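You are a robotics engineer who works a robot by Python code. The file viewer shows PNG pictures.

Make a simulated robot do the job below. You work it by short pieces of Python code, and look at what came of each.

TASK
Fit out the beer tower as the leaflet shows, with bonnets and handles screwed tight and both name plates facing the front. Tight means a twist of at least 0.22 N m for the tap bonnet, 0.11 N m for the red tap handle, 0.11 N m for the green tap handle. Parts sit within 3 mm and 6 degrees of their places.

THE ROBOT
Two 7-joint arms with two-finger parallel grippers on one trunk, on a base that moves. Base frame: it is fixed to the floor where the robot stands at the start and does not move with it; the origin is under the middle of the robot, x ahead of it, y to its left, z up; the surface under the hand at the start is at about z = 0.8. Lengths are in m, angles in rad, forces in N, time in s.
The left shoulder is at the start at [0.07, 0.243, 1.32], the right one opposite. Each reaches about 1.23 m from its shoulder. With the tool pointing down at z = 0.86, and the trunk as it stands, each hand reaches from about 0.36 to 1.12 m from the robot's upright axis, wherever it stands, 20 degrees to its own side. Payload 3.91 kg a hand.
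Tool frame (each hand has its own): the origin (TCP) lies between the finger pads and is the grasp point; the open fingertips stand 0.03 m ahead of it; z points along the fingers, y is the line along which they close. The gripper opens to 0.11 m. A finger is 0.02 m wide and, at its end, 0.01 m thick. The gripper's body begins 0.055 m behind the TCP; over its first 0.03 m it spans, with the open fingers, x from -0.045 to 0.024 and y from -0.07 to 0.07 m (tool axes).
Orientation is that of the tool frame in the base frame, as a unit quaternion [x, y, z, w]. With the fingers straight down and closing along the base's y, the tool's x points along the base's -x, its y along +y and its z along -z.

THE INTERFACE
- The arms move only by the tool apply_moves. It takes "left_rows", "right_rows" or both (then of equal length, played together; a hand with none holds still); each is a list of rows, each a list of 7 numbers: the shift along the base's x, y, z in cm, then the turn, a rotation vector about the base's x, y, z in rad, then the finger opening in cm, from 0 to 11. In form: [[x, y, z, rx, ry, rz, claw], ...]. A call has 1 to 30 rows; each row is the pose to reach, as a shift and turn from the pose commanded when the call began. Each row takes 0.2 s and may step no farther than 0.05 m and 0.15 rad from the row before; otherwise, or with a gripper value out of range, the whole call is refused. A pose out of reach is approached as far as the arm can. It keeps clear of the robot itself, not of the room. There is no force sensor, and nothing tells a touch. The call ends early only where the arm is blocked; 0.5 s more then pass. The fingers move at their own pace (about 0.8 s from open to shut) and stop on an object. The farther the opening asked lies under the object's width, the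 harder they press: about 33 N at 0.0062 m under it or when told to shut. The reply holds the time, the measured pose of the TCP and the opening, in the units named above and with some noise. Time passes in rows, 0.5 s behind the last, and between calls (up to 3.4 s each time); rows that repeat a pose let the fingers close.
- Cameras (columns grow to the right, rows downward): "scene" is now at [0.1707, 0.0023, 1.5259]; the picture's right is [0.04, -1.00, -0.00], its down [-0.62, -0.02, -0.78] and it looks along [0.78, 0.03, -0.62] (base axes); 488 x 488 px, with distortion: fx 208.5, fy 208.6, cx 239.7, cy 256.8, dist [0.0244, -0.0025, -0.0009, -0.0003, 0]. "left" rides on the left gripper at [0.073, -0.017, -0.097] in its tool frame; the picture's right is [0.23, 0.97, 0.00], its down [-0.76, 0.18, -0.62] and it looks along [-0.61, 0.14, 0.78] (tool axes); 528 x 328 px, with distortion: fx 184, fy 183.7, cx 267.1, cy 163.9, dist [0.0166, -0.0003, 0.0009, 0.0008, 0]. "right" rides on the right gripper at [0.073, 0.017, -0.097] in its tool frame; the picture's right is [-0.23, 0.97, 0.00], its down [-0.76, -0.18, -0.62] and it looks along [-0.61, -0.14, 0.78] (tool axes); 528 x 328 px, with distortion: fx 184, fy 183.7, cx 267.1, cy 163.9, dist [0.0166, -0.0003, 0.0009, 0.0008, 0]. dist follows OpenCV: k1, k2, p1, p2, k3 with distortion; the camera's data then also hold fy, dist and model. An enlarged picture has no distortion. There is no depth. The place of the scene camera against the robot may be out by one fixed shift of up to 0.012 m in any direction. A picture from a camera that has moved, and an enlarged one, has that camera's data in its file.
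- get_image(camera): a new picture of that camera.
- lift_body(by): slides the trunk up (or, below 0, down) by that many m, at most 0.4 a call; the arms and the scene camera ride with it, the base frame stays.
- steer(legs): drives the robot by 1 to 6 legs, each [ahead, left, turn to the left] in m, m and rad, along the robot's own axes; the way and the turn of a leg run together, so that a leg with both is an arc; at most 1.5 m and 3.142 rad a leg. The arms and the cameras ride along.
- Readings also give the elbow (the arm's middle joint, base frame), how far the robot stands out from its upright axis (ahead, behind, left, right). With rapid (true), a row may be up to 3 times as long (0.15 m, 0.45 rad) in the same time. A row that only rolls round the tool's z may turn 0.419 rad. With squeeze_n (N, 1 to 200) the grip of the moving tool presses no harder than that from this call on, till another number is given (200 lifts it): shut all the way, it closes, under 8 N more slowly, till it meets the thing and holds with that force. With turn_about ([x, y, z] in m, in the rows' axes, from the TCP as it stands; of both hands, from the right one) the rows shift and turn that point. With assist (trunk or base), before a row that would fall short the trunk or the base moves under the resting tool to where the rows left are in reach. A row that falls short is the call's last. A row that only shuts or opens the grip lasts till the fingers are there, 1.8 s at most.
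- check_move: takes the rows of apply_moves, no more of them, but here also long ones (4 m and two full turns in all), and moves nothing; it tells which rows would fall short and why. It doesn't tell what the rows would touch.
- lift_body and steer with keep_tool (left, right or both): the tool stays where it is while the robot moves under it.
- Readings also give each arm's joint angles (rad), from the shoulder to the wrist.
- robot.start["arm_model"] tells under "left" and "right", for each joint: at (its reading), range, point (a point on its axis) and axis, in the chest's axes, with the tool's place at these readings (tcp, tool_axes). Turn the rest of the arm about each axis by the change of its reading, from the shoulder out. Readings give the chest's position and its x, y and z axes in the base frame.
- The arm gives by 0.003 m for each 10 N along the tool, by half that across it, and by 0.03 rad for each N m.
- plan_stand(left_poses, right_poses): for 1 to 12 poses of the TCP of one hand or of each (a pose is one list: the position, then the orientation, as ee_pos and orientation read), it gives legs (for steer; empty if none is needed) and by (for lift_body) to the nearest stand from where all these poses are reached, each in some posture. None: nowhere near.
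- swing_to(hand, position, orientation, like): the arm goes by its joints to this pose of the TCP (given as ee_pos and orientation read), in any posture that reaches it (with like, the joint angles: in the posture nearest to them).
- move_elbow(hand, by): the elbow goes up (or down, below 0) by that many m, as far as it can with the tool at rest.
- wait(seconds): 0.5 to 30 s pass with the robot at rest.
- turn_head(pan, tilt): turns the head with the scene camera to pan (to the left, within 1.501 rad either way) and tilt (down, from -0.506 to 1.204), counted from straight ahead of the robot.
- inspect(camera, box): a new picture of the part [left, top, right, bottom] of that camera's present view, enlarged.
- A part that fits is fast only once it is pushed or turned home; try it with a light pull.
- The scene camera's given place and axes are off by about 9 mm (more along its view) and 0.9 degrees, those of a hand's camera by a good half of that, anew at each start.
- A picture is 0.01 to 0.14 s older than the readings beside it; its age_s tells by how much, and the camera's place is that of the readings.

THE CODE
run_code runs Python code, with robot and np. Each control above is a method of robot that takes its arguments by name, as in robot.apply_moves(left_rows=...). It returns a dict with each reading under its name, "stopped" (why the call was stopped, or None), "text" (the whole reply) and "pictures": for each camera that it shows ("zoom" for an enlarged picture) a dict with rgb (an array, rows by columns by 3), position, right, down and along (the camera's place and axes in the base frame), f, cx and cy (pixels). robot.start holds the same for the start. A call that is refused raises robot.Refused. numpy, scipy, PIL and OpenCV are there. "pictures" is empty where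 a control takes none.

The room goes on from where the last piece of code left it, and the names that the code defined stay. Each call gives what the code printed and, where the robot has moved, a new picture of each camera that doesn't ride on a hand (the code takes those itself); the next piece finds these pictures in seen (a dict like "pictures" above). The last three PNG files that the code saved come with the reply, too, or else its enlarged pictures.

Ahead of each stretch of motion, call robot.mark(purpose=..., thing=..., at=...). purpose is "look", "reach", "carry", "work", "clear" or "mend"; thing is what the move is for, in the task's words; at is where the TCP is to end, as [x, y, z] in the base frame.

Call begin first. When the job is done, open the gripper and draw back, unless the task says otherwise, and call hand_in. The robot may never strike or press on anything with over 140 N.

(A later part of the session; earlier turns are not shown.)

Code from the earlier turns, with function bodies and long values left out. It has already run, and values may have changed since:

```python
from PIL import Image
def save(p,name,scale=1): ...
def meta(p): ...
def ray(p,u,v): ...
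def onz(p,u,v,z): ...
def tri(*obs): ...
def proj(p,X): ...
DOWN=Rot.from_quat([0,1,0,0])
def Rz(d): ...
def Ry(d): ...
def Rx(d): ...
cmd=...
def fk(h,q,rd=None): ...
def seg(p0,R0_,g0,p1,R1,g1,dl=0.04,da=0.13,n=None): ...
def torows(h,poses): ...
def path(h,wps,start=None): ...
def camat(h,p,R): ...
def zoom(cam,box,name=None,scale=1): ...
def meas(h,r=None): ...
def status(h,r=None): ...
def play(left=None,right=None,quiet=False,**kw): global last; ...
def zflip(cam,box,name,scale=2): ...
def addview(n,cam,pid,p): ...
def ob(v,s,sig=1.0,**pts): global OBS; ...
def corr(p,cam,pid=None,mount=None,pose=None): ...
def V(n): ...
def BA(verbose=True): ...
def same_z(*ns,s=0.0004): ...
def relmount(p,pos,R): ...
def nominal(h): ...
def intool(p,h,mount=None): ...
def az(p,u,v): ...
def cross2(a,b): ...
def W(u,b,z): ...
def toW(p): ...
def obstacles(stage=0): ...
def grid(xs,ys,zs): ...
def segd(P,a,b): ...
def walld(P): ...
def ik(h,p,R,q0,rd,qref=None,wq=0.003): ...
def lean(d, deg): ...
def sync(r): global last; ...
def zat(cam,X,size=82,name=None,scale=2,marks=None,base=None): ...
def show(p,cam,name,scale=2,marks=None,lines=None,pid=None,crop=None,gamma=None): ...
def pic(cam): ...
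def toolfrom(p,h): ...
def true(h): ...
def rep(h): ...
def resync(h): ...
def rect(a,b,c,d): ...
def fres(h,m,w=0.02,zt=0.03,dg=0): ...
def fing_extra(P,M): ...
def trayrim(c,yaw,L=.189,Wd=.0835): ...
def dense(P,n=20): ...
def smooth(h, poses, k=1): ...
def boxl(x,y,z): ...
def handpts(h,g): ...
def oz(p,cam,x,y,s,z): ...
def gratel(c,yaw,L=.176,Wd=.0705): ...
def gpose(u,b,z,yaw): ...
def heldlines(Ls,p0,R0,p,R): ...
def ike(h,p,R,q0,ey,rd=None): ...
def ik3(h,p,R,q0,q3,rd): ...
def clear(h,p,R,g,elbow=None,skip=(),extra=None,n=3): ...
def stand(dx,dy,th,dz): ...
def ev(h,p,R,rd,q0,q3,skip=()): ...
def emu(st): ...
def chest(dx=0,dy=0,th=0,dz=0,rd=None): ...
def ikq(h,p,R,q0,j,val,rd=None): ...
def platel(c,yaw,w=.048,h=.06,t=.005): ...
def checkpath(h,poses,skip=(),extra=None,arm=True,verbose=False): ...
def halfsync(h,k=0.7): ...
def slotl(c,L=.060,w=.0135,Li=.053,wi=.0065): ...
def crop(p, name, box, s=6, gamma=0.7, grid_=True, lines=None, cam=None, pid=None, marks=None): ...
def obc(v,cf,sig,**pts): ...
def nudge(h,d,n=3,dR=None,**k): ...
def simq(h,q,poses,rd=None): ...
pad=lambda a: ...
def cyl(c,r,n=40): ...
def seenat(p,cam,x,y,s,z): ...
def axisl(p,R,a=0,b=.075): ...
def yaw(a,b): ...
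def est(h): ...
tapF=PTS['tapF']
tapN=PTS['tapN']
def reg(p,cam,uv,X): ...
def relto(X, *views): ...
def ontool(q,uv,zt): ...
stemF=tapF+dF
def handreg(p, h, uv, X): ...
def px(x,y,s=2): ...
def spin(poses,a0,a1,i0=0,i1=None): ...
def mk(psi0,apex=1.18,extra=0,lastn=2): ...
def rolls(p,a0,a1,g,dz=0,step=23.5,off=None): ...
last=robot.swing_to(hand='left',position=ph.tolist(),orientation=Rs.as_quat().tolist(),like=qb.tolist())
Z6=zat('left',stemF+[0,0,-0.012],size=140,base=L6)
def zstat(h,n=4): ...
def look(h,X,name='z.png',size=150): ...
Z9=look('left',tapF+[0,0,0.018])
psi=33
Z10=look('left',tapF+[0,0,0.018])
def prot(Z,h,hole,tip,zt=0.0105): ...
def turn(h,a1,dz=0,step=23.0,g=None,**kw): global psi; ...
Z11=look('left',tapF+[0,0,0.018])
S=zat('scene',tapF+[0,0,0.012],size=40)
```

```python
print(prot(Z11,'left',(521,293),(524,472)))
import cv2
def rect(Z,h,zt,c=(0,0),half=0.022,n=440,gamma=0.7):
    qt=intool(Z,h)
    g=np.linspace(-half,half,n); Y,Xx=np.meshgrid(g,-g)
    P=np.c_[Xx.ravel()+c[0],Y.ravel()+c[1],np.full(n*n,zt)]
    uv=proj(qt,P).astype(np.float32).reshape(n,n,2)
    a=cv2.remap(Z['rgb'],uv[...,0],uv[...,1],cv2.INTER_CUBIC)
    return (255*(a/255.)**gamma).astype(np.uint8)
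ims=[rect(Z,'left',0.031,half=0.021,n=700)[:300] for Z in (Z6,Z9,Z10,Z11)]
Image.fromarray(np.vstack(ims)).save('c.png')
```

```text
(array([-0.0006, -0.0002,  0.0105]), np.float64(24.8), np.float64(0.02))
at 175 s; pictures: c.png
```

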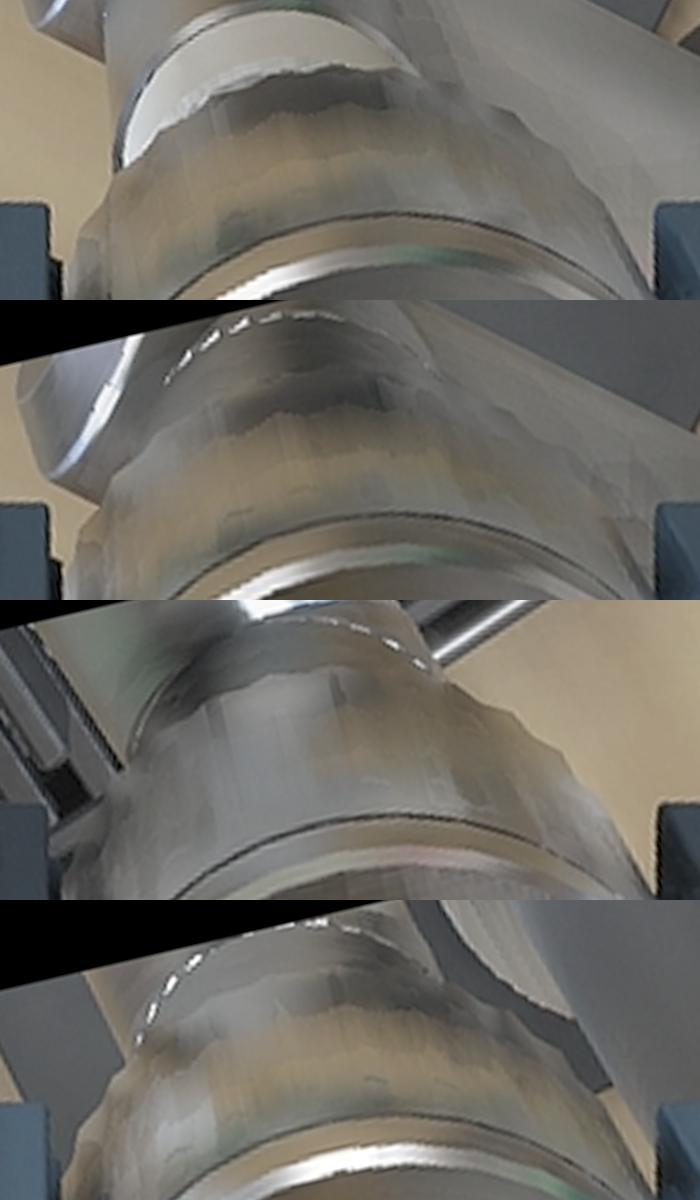

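```python
def grip(h,g,**kw): return play(**{h:path(h,[dict(g=g,n=1)])},**kw)
robot.mark(purpose='work',thing='tap bonnet',at=[float(tapF[0]),float(tapF[1]),1.078])
grip('left',4.6)
turn('left',38)
grip('left',0)
Z12=look('left',tapF+[0,0,0.018],'z0.png')
turn('left',-290,dz=-0.001)
Z13=look('left',tapF+[0,0,0.018])
S=zat('scene',tapF+[0,0,0.012],size=40); show(S,'scene','s.png',2,marks={'stemF':stemF,'tapF':tapF},gamma=0.8)
```

```text
t=176.0 left p=[0.8077 0.1686 1.0781] err_mm=[ 1.0168  1.221  -0.6705] rerr_deg=[-0.26  0.38  0.05] gap=0.0461 q=[2.421, 0.0, 2.564, 2.187, 0.904, 0.483, -2.772] stopped=None
t=179.4 left p=[0.807  0.1663 1.0802] err_mm=[ 0.3168 -1.079   1.4295] rerr_deg=[-0.07  0.22  0.07] gap=0.0461 q=[2.039, -0.386, 2.152, 2.187, 1.414, 1.019, 2.62] stopped=None
t=180.4 left p=[0.8072 0.168  1.0782] err_mm=[ 0.5168  0.621  -0.5705] rerr_deg=[0.07 0.15 0.17] gap=0.0342 q=[2.039, -0.387, 2.15, 2.189, 1.417, 1.016, 2.62] stopped=None
est [0.8075 0.1675 1.0777] reading [0.8072 0.168  1.0782] cmd [0.8067 0.1674 1.0788] dz mm -1.1
t=183.8 left p=[0.8074 0.1681 1.0778] err_mm=[0.7168 0.721  0.0295] rerr_deg=[-0.16  0.03  0.05] gap=0.0341 q=[2.417, -0.005, 2.56, 2.19, 0.923, 0.482, -2.787] stopped=None
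est [0.8077 0.1673 1.0768] reading [0.8074 0.1681 1.0778] cmd [0.8067 0.1674 1.0778] dz mm -1.0
at 184 s; pictures: scene, z0.png, z.png, s.png
```

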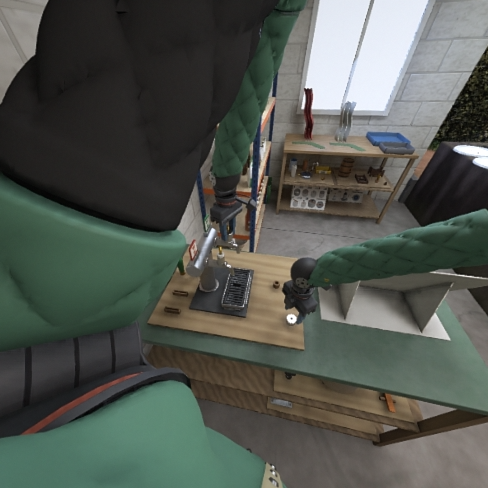

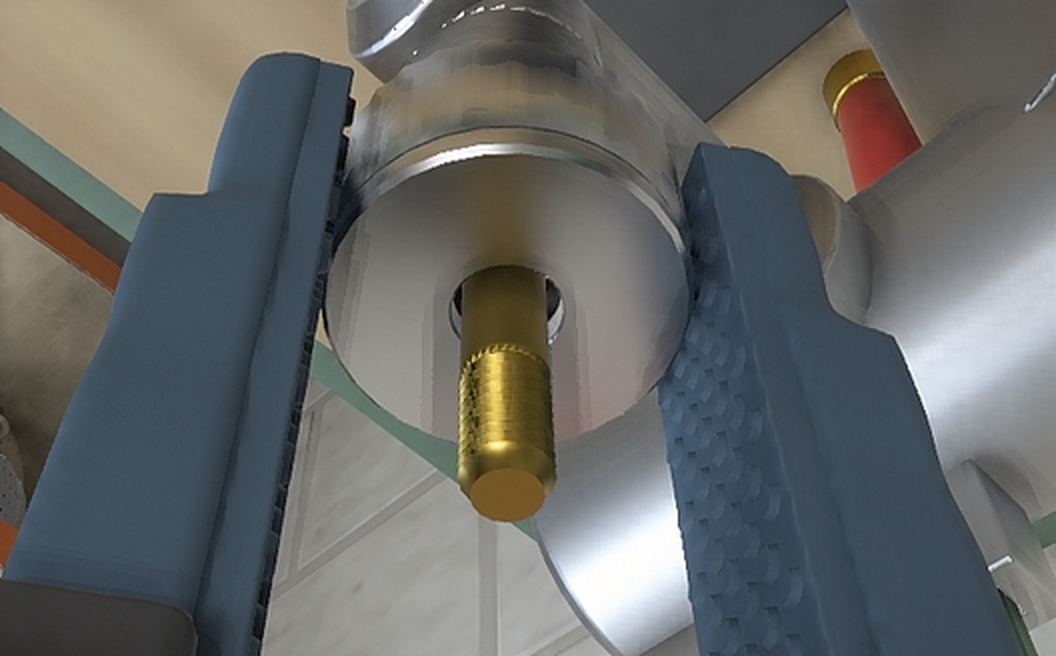

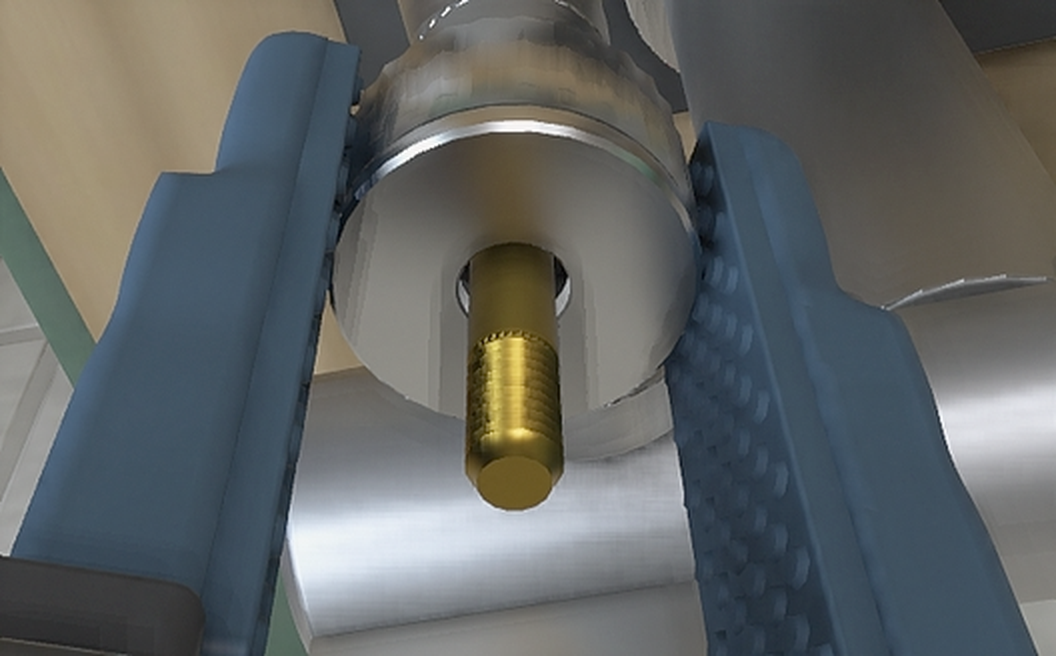

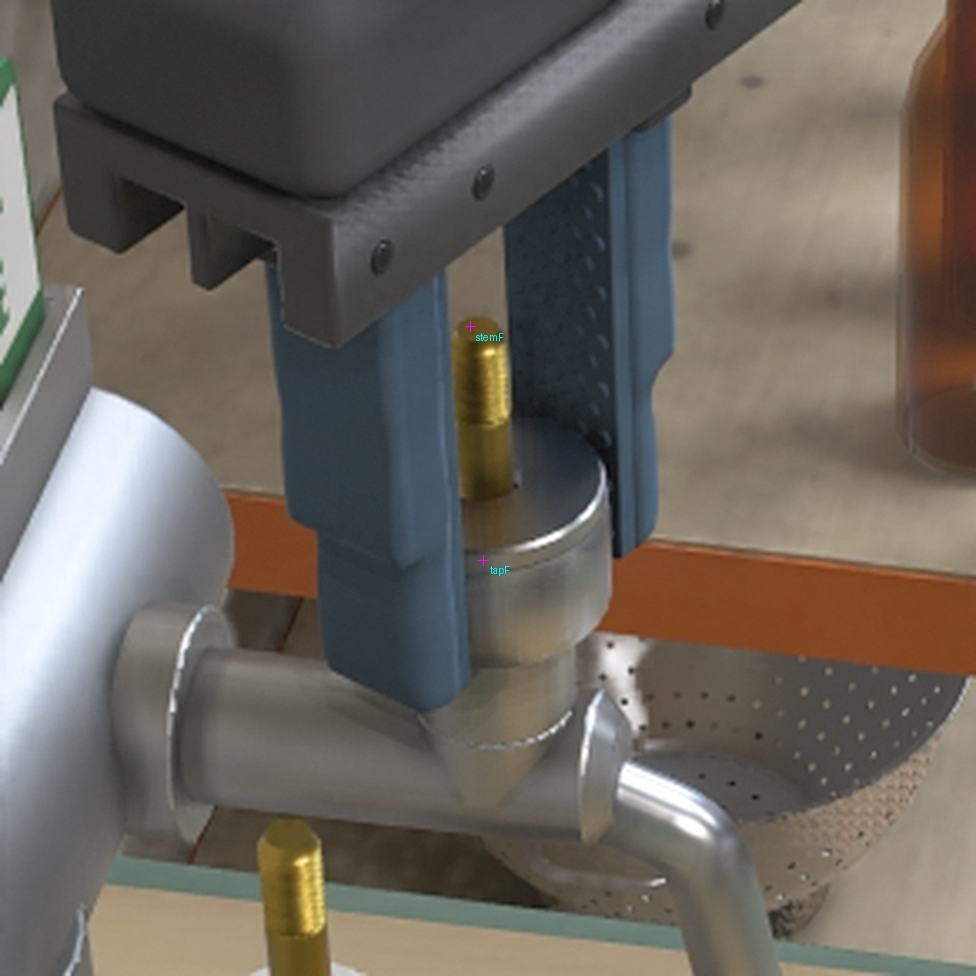

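```python
print(prot(Z12,'left',(507,308),(506,495),0.0078),prot(Z13,'left',(514,286),(514,483),0.0078))
def stroke(h,a0,a1,dz,gopen):
    grip(h,gopen,quiet=True); turn(h,a0,quiet=True); grip(h,0)
    turn(h,a1,dz=dz)
stroke('left',34,-294,-0.0012,4.6)
Z14=look('left',tapF+[0,0,0.018])
S=zat('scene',tapF+[0,0,0.012],size=40); show(S,'scene','s.png',2,marks={'stemF':stemF,'tapF':tapF},gamma=0.8)
```

```text
(array([-0.0004, -0.0002,  0.0078]), np.float64(24.95), np.float64(0.34)) (array([-0.0004, -0.0003,  0.0078]), np.float64(26.05), np.float64(0.28))
t=188.9 left p=[0.8059 0.1674 1.0779] err_mm=[-0.7832  0.021   0.1295] rerr_deg=[-0.11 -0.03 -0.03] gap=0.035 q=[2.084, -0.356, 2.203, 2.192, 1.395, 0.96, 2.552] stopped=None
t=192.3 left p=[0.8062 0.167  1.0766] err_mm=[-0.4832 -0.379   0.0295] rerr_deg=[ 0.32 -0.07  0.08] gap=0.0341 q=[2.414, -0.009, 2.562, 2.19, 0.929, 0.476, -2.859] stopped=None
est [0.8066 0.1669 1.0756] reading [0.8062 0.167  1.0766] cmd [0.8067 0.1674 1.0766] dz mm -0.9
at 192 s; pictures: scene, z.png, s.png
```

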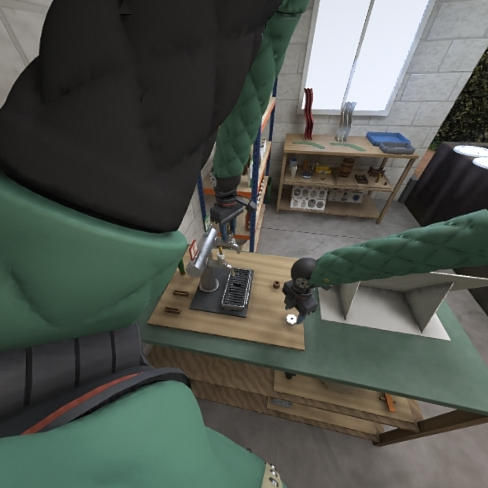

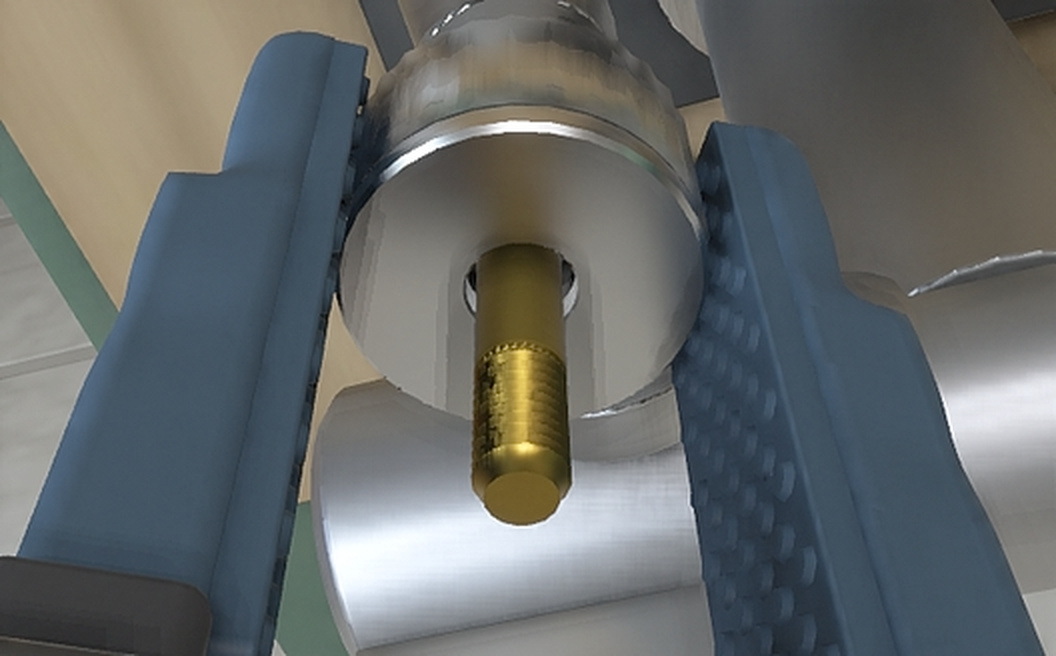

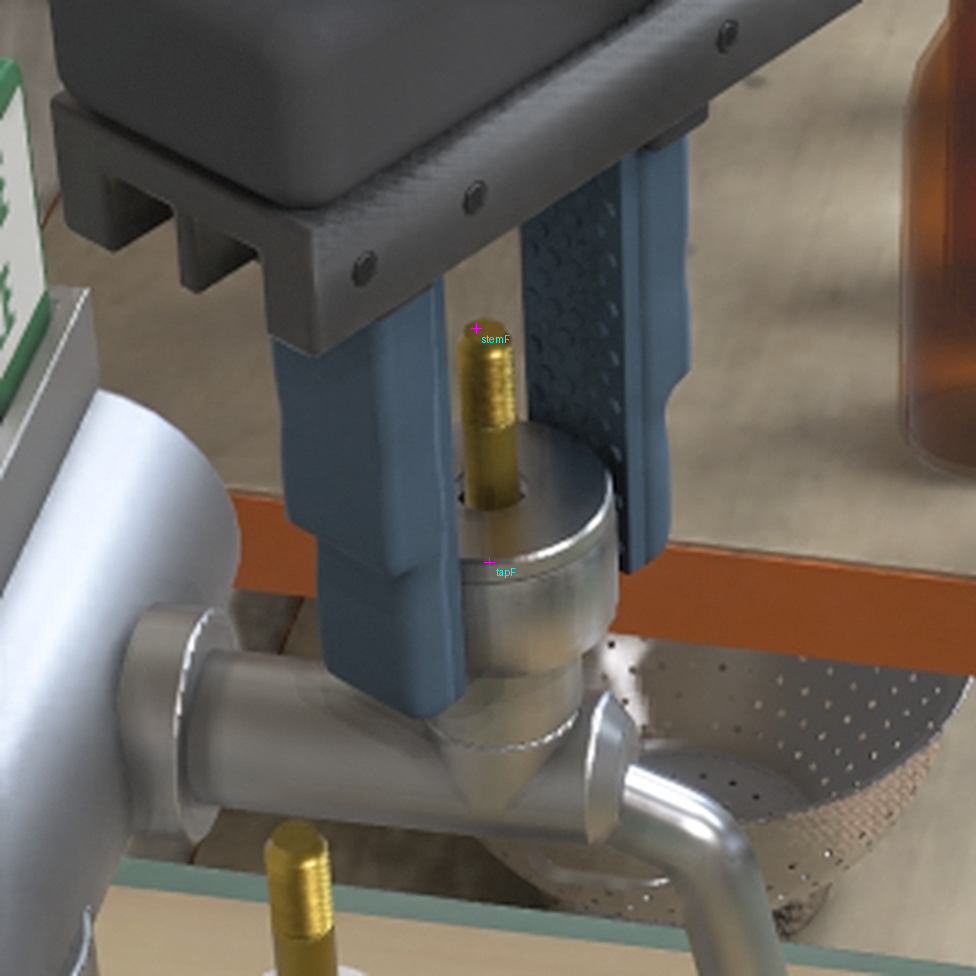

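```python
print(prot(Z14,'left',(521,287),(522,498),0.0078))
stroke('left',34,-294,-0.0012,4.6)
Z15=look('left',tapF+[0,0,0.018])
S=zat('scene',tapF+[0,0,0.012],size=40); show(S,'scene','s.png',2,marks={'stemF':stemF,'tapF':tapF},gamma=0.8)
```

```text
(array([-0.0005, -0.0003,  0.0078]), np.float64(27.6), np.float64(0.21))
t=197.7 left p=[0.8073 0.1687 1.0767] err_mm=[0.6168 1.321  0.1295] rerr_deg=[0.08 0.14 0.08] gap=0.0346 q=[2.04, -0.382, 2.161, 2.189, 1.419, 1.007, 2.546] stopped=None
t=201.4 left p=[0.808  0.1664 1.0745] err_mm=[ 1.3168 -0.979  -0.8705] rerr_deg=[-0.16  0.03  0.33] gap=0.0353 q=[2.414, -0.005, 2.564, 2.189, 0.927, 0.48, -2.855] stopped=None
est [0.8077 0.1662 1.0742] reading [0.808  0.1664 1.0745] cmd [0.8067 0.1674 1.0754] dz mm -1.2
at 201 s; pictures: scene, z.png, s.png
```

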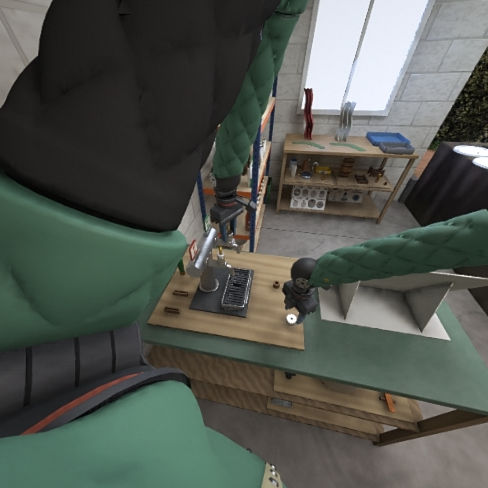

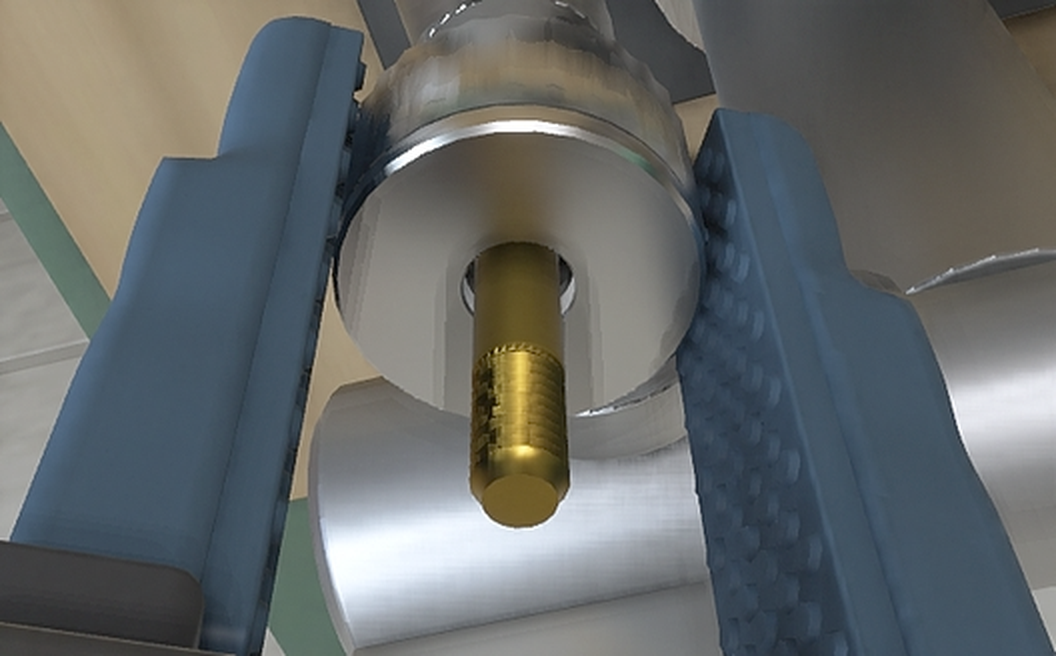

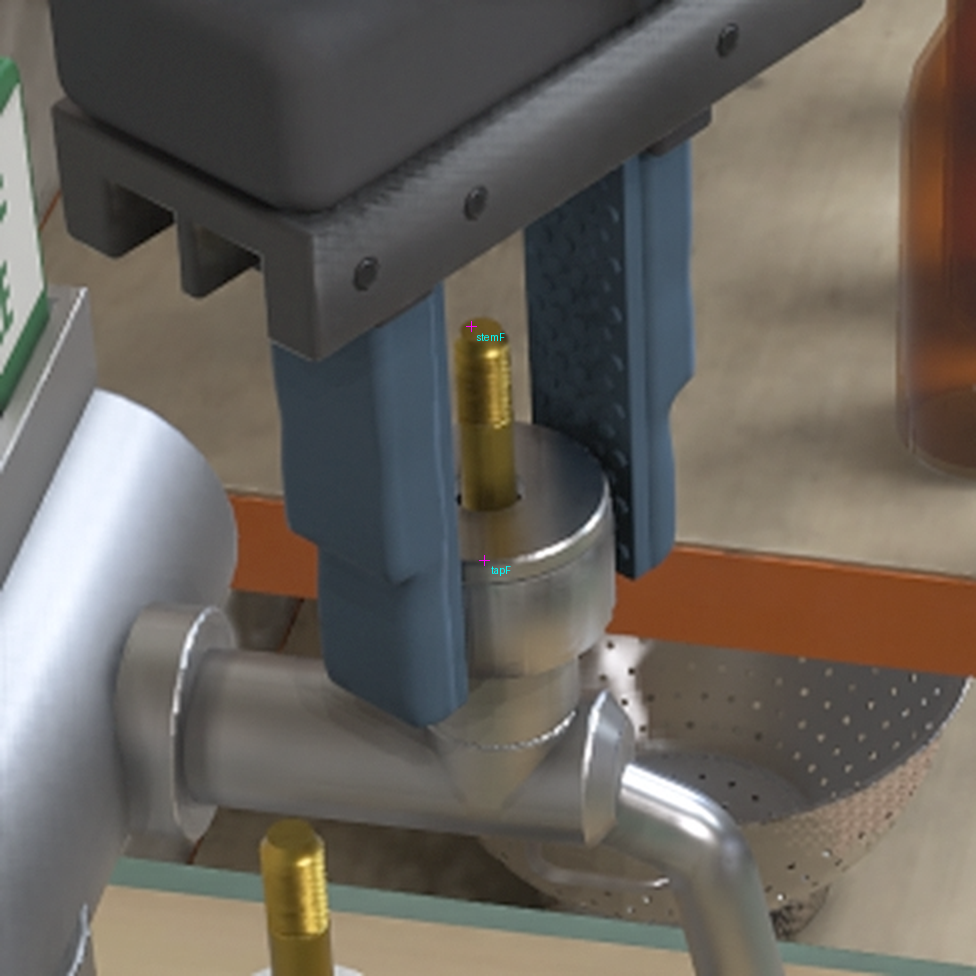

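```python
print(prot(Z15,'left',(518,285),(520,501),0.0065))
def yaw(h,n=6):
    v=[];q7=[]
    for i in range(n):
        r=robot.get_image(camera=h); pt,Rt=toolfrom(r['pictures'][h],h)
        v.append((Rt*cmd[h]['R'].inv()).as_rotvec()[2])
        if h+'_joint angles' in r: q7.append(r[h+'_joint angles'][6])
    print('yaw err deg %.3f +- %.3f'%(np.degrees(np.mean(v)),np.degrees(np.std(v))),'q7',np.round(np.mean(q7),4) if q7 else None, np.round(np.std(q7),4) if q7 else None)
    return np.mean(v)
y1=yaw('left')
robot.mark(purpose='work',thing='tap bonnet',at=[float(tapF[0]),float(tapF[1]),1.075])
grip('left',4.6)
y0=yaw('left'); print('held torque',(y1-y0)/0.03)
turn('left',-60)
y2=yaw('left')
grip('left',0,squeeze_n=200)
y3=yaw('left')
Z16=look('left',tapF+[0,0,0.018],'z0.png')
turn('left',-66,step=3)
y4=yaw('left'); print('torque',(y4-y2)/0.03)
Z17=look('left',tapF+[0,0,0.018])
```

```text
(array([-0.001 , -0.0004,  0.0065]), np.float64(27.7), np.float64(0.09))
yaw err deg 0.277 +- 0.000 q7 None None
t=202.0 left p=[0.8072 0.1663 1.0756] err_mm=[ 0.5168 -1.079   0.2295] rerr_deg=[-0.12  0.19  0.33] gap=0.046 q=[2.412, -0.005, 2.564, 2.185, 0.923, 0.485, -2.852] stopped=None
yaw err deg 0.219 +- 0.000 q7 None None
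held torque 0.0339440790434594
t=204.7 left p=[0.8063 0.167  1.0761] err_mm=[-0.3832 -0.379   0.7295] rerr_deg=[-0.1   0.06  0.1 ] gap=0.046 q=[2.084, -0.351, 2.21, 2.187, 1.393, 0.955, 0.915] stopped=None
yaw err deg 0.032 +- 0.000 q7 None None
t=205.6 left p=[0.8081 0.1681 1.075 ] err_mm=[ 1.4168  0.721  -0.3705] rerr_deg=[-0.1   0.06 -0.1 ] gap=0.0347 q=[2.084, -0.351, 2.208, 2.187, 1.393, 0.955, 0.915] stopped=None
yaw err deg 0.005 +- 0.000 q7 None None
est [0.8084 0.1668 1.0745] reading [0.8081 0.1681 1.075 ] cmd [0.8067 0.1674 1.0754] dz mm -0.9
t=206.4 left p=[0.8083 0.1684 1.0762] err_mm=[1.6168 1.021  0.8295] rerr_deg=[-0.03 -0.25  0.5 ] gap=0.0347 q=[2.096, -0.346, 2.218, 2.19, 1.389, 0.939, 0.817] stopped=None
yaw err deg 0.474 +- 0.000 q7 None None
torque 0.2566191107870759
est [0.808  0.1679 1.0754] reading [0.8083 0.1684 1.0762] cmd [0.8067 0.1674 1.0754] dz mm 0.0
at 206 s; pictures: scene, z0.png, z.png
```

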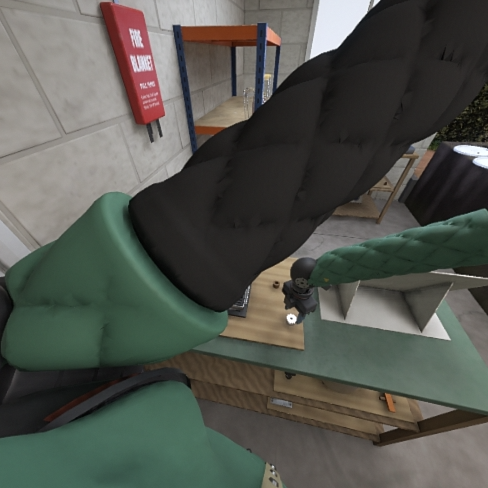

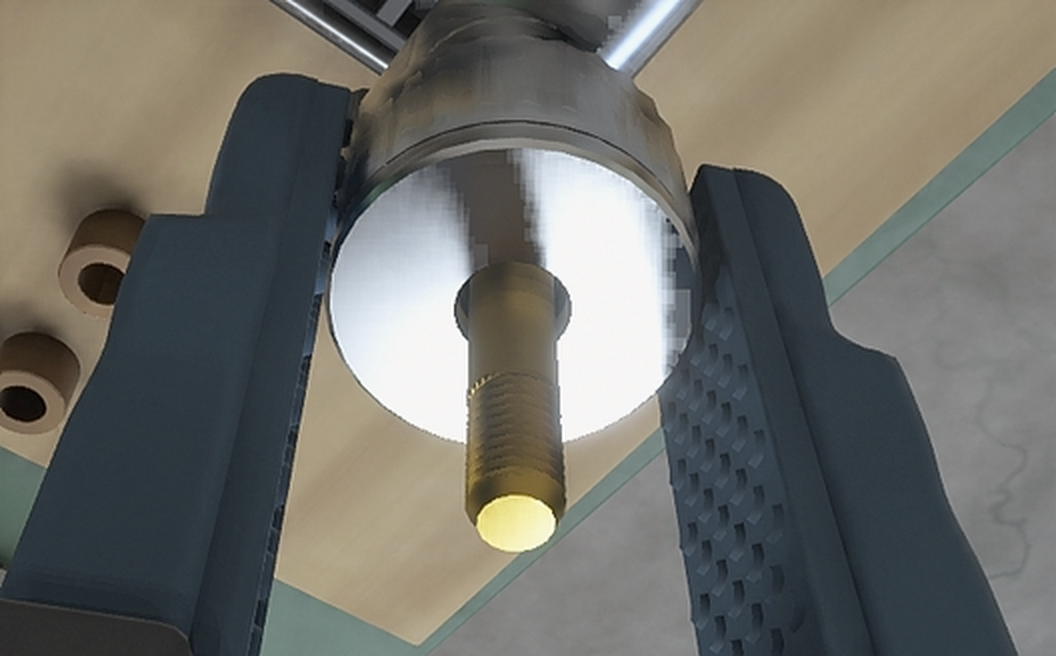

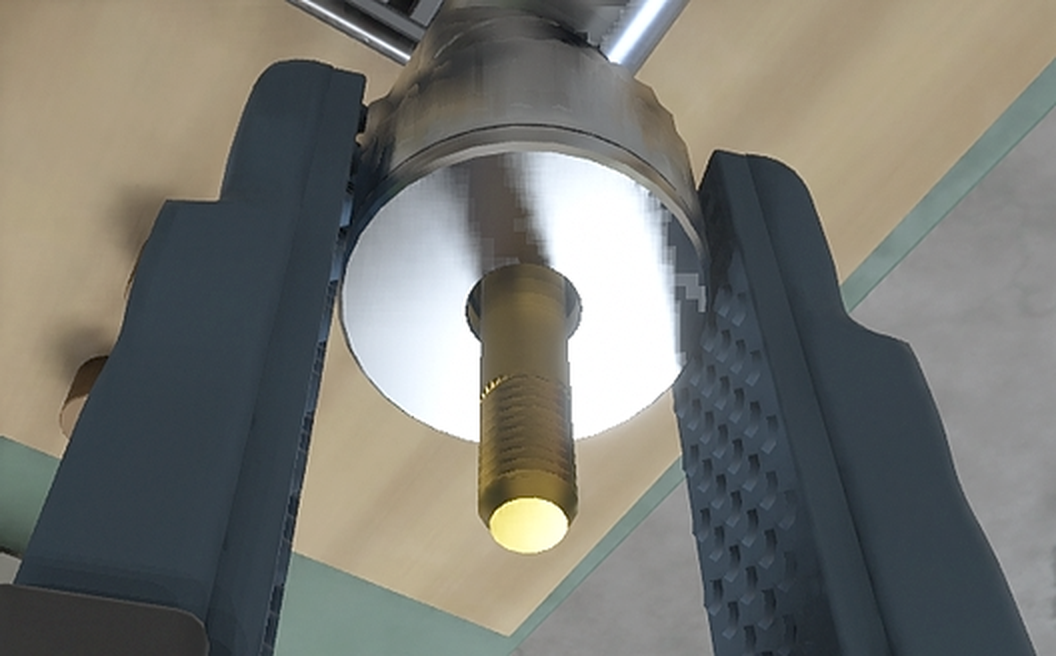

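```python
ZZ=[Z16,Z17]
for a in (-78,-96):
    turn('left',a,step=4.5)
    y=yaw('left',1); ym=(meas('left')[1]*cmd['left']['R'].inv()).as_rotvec()[2]; print('torque',round((y-y2)/0.03,2),round((ym-y2)/0.03,2))
    ZZ.append(look('left',tapF+[0,0,0.018]))
ims=[rect(Z,'left',0.028,half=0.024,n=800)[:300] for Z in ZZ]
Image.fromarray(np.vstack(ims)).save('c.png')
```

```text
t=207.4 left p=[0.8084 0.1683 1.0759] err_mm=[1.7168 0.921  0.5295] rerr_deg=[0.   0.   1.49] gap=0.034 q=[2.107, -0.333, 2.234, 2.189, 1.379, 0.922, 0.63] stopped=None
yaw err deg 1.453 +- 0.000 q7 None None
torque 0.83 0.85
est [0.808  0.1674 1.0753] reading [0.8084 0.1683 1.0759] cmd [0.8067 0.1674 1.0754] dz mm -0.1
t=208.6 left p=[0.8078 0.1679 1.0758] err_mm=[1.1168 0.521  0.4295] rerr_deg=[0.   0.   0.32] gap=0.0345 q=[2.124, -0.319, 2.251, 2.189, 1.363, 0.901, 0.3] stopped=None
yaw err deg 0.319 +- 0.000 q7 None None
torque 0.17 0.17
est [0.8082 0.1669 1.075 ] reading [0.8078 0.1679 1.0758] cmd [0.8067 0.1674 1.0754] dz mm -0.4
at 209 s; pictures: scene, z.png, c.png
```

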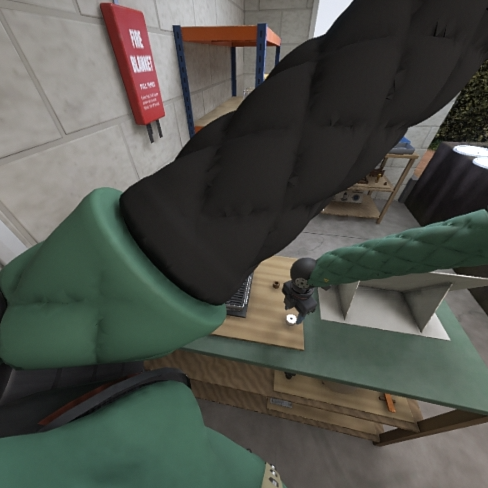

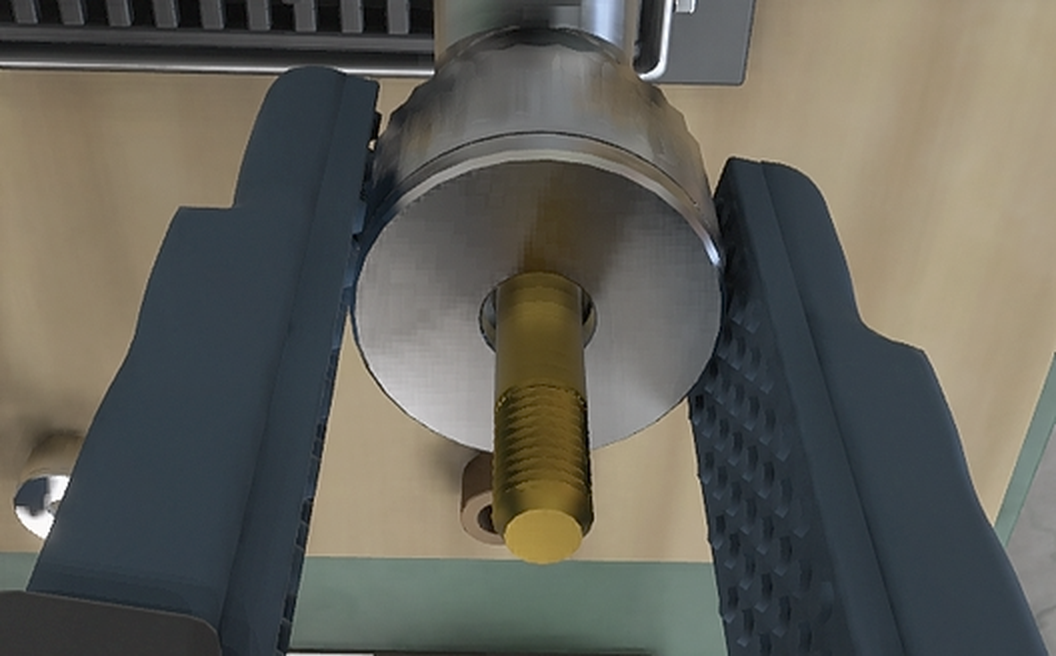

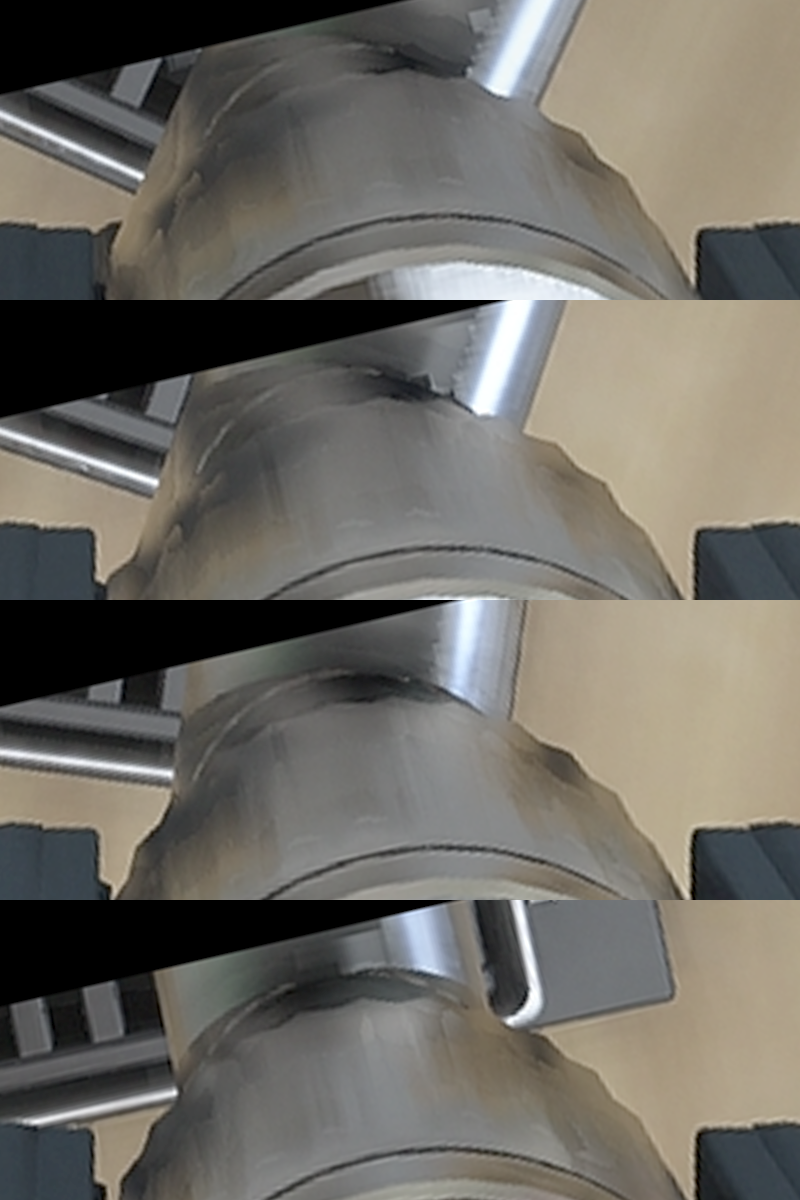

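```python
M1=pic('right'); b1=np.array([0.677,-0.104,0.833])
Zr=zat('right',b1,size=110,base=M1); show(Zr,'right','z.png',2,marks={'b1':b1},lines=[cyl(b1,0.01725)])
hgT=np.array([0.7803,0.3833,0.906]); hrT=np.array([0.7877,0.318,0.905])
c=cmd['left']['p'].copy()
psl=smooth('left',path('left',[dict(p=c+[0,0,0.06],g=4.6,dl=0.025),dict(p=(0.80,0.20,1.18),g=5.0),dict(p=(0.785,0.32,1.19),R=Rz(-100)*DOWN),dict(p=(0.78,0.39,1.165))]))
checkpath('left',psl,skip=('leverF','tapF'))
print(robot.check_move(left_rows=torows('left',psl))['text'][:300])
print(cmd['right'],last['right_joint angles'])
```

```text
rows 11 clear [(34, 'tip', 'bodyF', 0), (41, 'tip', 'sp1F', 0), (46, 'tip', 'bar', 0), (48, 'tip', 'plateF', 5), (70, 'tip', 'leverN', 2), (78, 'finger', 'plateF', 3)] q_end [2.25 0.   1.98 2.13 1.1  0.93 0.01] elbow [ 0.67 -0.01  1.64] elbow-wall 0.583
every row is in reach
{'p': array([ 0.6771, -0.1041,  0.8854]), 'R': Rotation.from_matrix(array([[ 0.682 , -0.7314,  0.    ],
                            [-0.7314, -0.682 ,  0.    ],
                            [-0.    , -0.    , -1.    ]])), 'g': np.float64(5.2)} [1.778, -0.061, -2.255, 1.833, -1.534, 0.852, 2.183]
at 209 s; pictures: scene, z.png
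```

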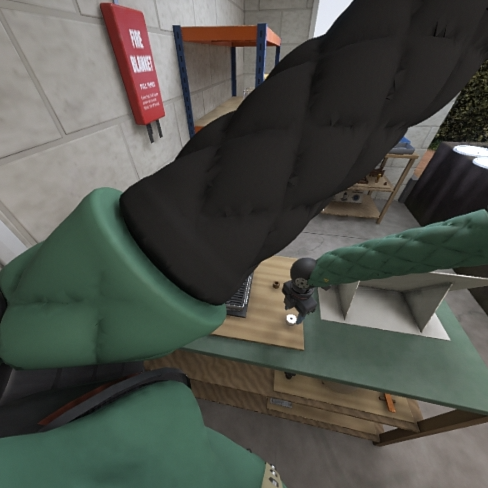

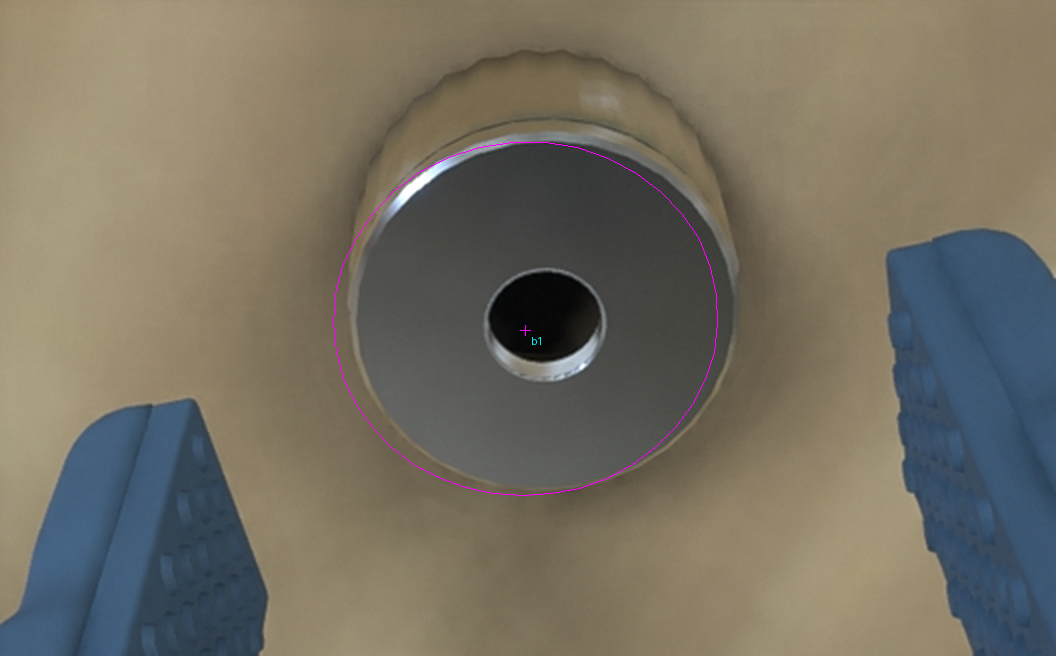

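```python
X=seenat(Zr,'right',545,324,2,b1[2]); pt,Rt=toolfrom(Zr,'right'); pe,_=est('right'); print(X,pt,pe)
d=X-pt; d[2]=0.8442-pe[2]; cr=cmd['right']['p'].copy(); print(d)
robot.mark(purpose='clear',thing='tap bonnet',at=[0.78,0.40,1.21])
grip('left',4.6)
psl=smooth('left',path('left',[dict(p=c+[0,0,0.06],g=4.6,dl=0.025),dict(p=(0.80,0.20,1.19),g=5.0),dict(p=(0.785,0.32,1.215),R=Rz(-100)*DOWN),dict(p=(0.78,0.40,1.21))]))
psr=path('right',[dict(p=cr+d*[1,1,0.55],n=4),dict(p=cr+d,g=4.6,n=4)])
psr=[(cr,cmd['right']['R'],5.2)]*(len(psl)-len(psr))+psr
robot.mark(purpose='reach',thing='tap bonnet',at=(cr+d).tolist())
play(left=psl,right=psr)
M2=pic('right'); Zr2=zat('right',X,size=130,base=M2); show(Zr2,'right','z.png',2,marks={'b1':X},lines=[cyl(X,0.01725)])
print(est('right')[0],toolfrom(Zr2,'right')[0])
S=zat('scene',(tapF+tapN)/2+[0,0,0.02],size=80); show(S,'scene','s.png',2,gamma=0.8)
```

```text
[ 0.6758 -0.1054  0.833 ] [ 0.6762 -0.1064  0.8845] [ 0.6774 -0.1061  0.8843]
[-0.0003  0.001  -0.0401]
t=209.1 left p=[0.8065 0.167  1.0761] err_mm=[-0.1832 -0.379   0.7295] rerr_deg=[-0.07  0.25  0.32] gap=0.0455 q=[2.124, -0.321, 2.251, 2.189, 1.363, 0.901, 0.3] stopped=None
t=212.6 left p=[0.7808 0.3995 1.2095] err_mm=[ 0.8 -0.5 -0.5] rerr_deg=[ 0.07 -0.09  0.02] gap=0.0507 q=[2.297, -0.012, 1.932, 2.108, 1.028, 0.974, 0.051] stopped=None
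t=212.6 right p=[ 0.679  -0.1023  0.8457] err_mm=[2.2688 0.8508 0.4001] rerr_deg=[-0.11  0.05 -0.13] gap=0.0457 q=[1.723, -0.082, -2.288, 1.791, -1.578, 0.829, 2.203] stopped=None
[ 0.6781 -0.102   0.8442] [ 0.6772 -0.1017  0.8436]
at 213 s; pictures: scene, z.png, s.png
```

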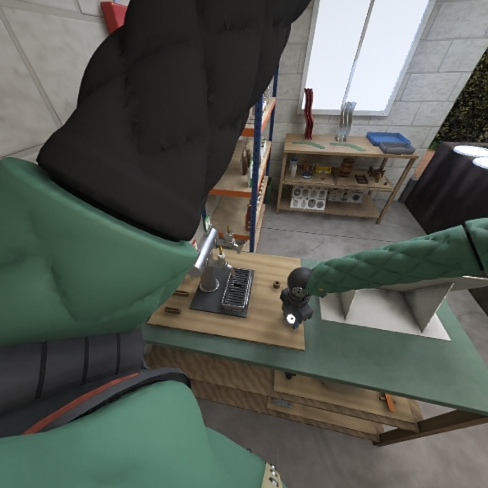

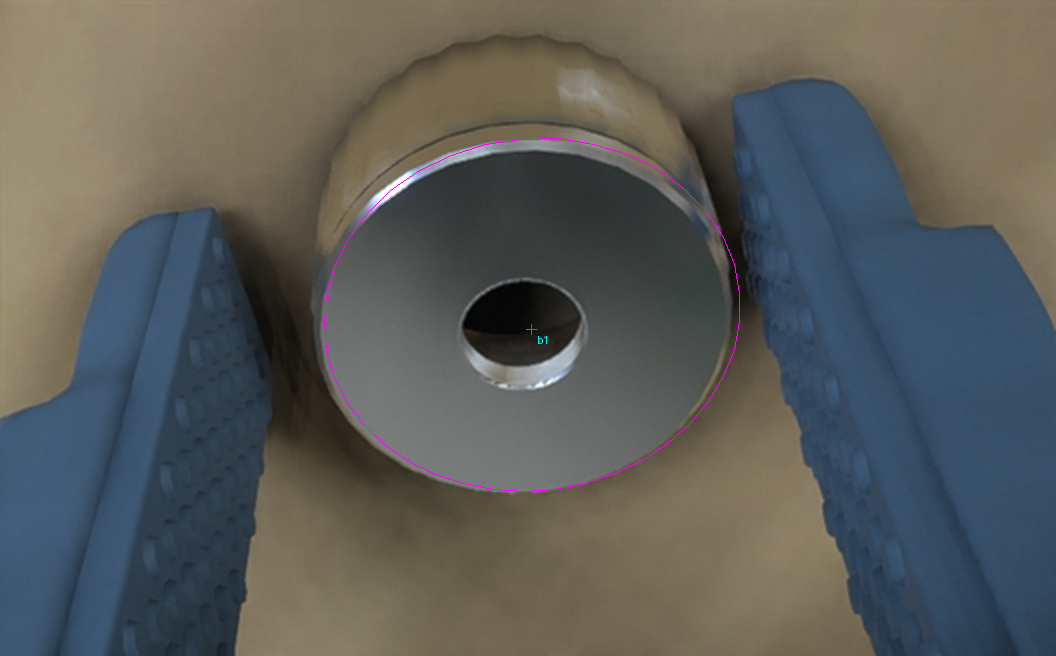

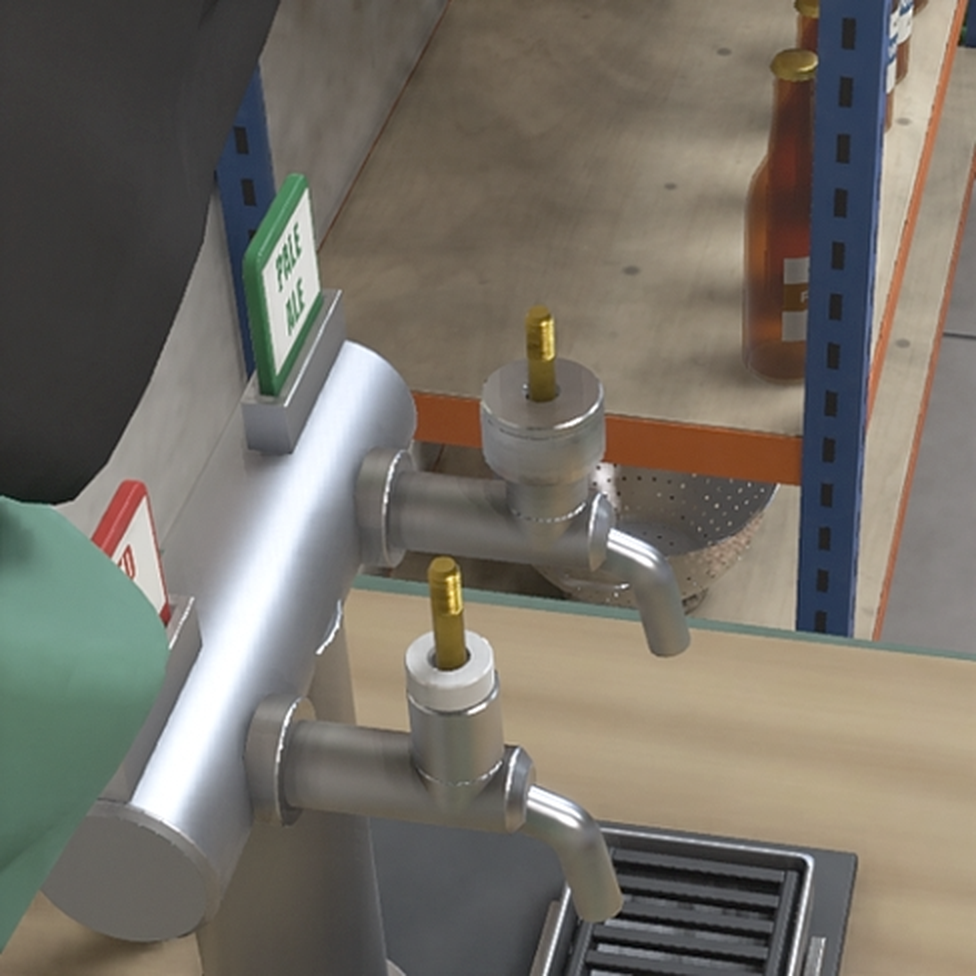

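```python
X=seenat(Zr2,'right',523,333,2,b1[2]); pt,Rt=toolfrom(Zr2,'right'); print(X,pt,Rt.inv().apply(X-pt))
d=(X-pt)*[1,1,0]*0.9
cr=cmd['right']['p'].copy()
play(right=path('right',[dict(p=cr+d,g=4.1,n=2)]))
grip('right',0)
M3=pic('right'); Zr3=zat('right',X,size=130,base=M3); show(Zr3,'right','z.png',2,marks={'b1':X},lines=[cyl(X,0.01725)])
print(est('right')[0],toolfrom(Zr3,'right')[0])
```

```text
[ 0.6763 -0.1048  0.833 ] [ 0.6772 -0.1017  0.8436] [0.0017 0.0028 0.0106]
t=214.2 right p=[ 0.6782 -0.108   0.8451] err_mm=[ 2.3262 -1.9937 -0.1999] rerr_deg=[-0.06  0.15 -0.39] gap=0.0408 q=[1.724, -0.075, -2.288, 1.796, -1.58, 0.829, 2.199] stopped=None
t=214.7 right p=[ 0.6777 -0.1081  0.8448] err_mm=[ 1.8262 -2.0937 -0.4999] rerr_deg=[-0.12  0.3  -0.39] gap=0.0345 q=[1.724, -0.075, -2.288, 1.796, -1.578, 0.829, 2.199] stopped=None
[ 0.6772 -0.1064  0.8438] [ 0.6766 -0.1048  0.8436]
at 215 s; pictures: scene, z.png
```

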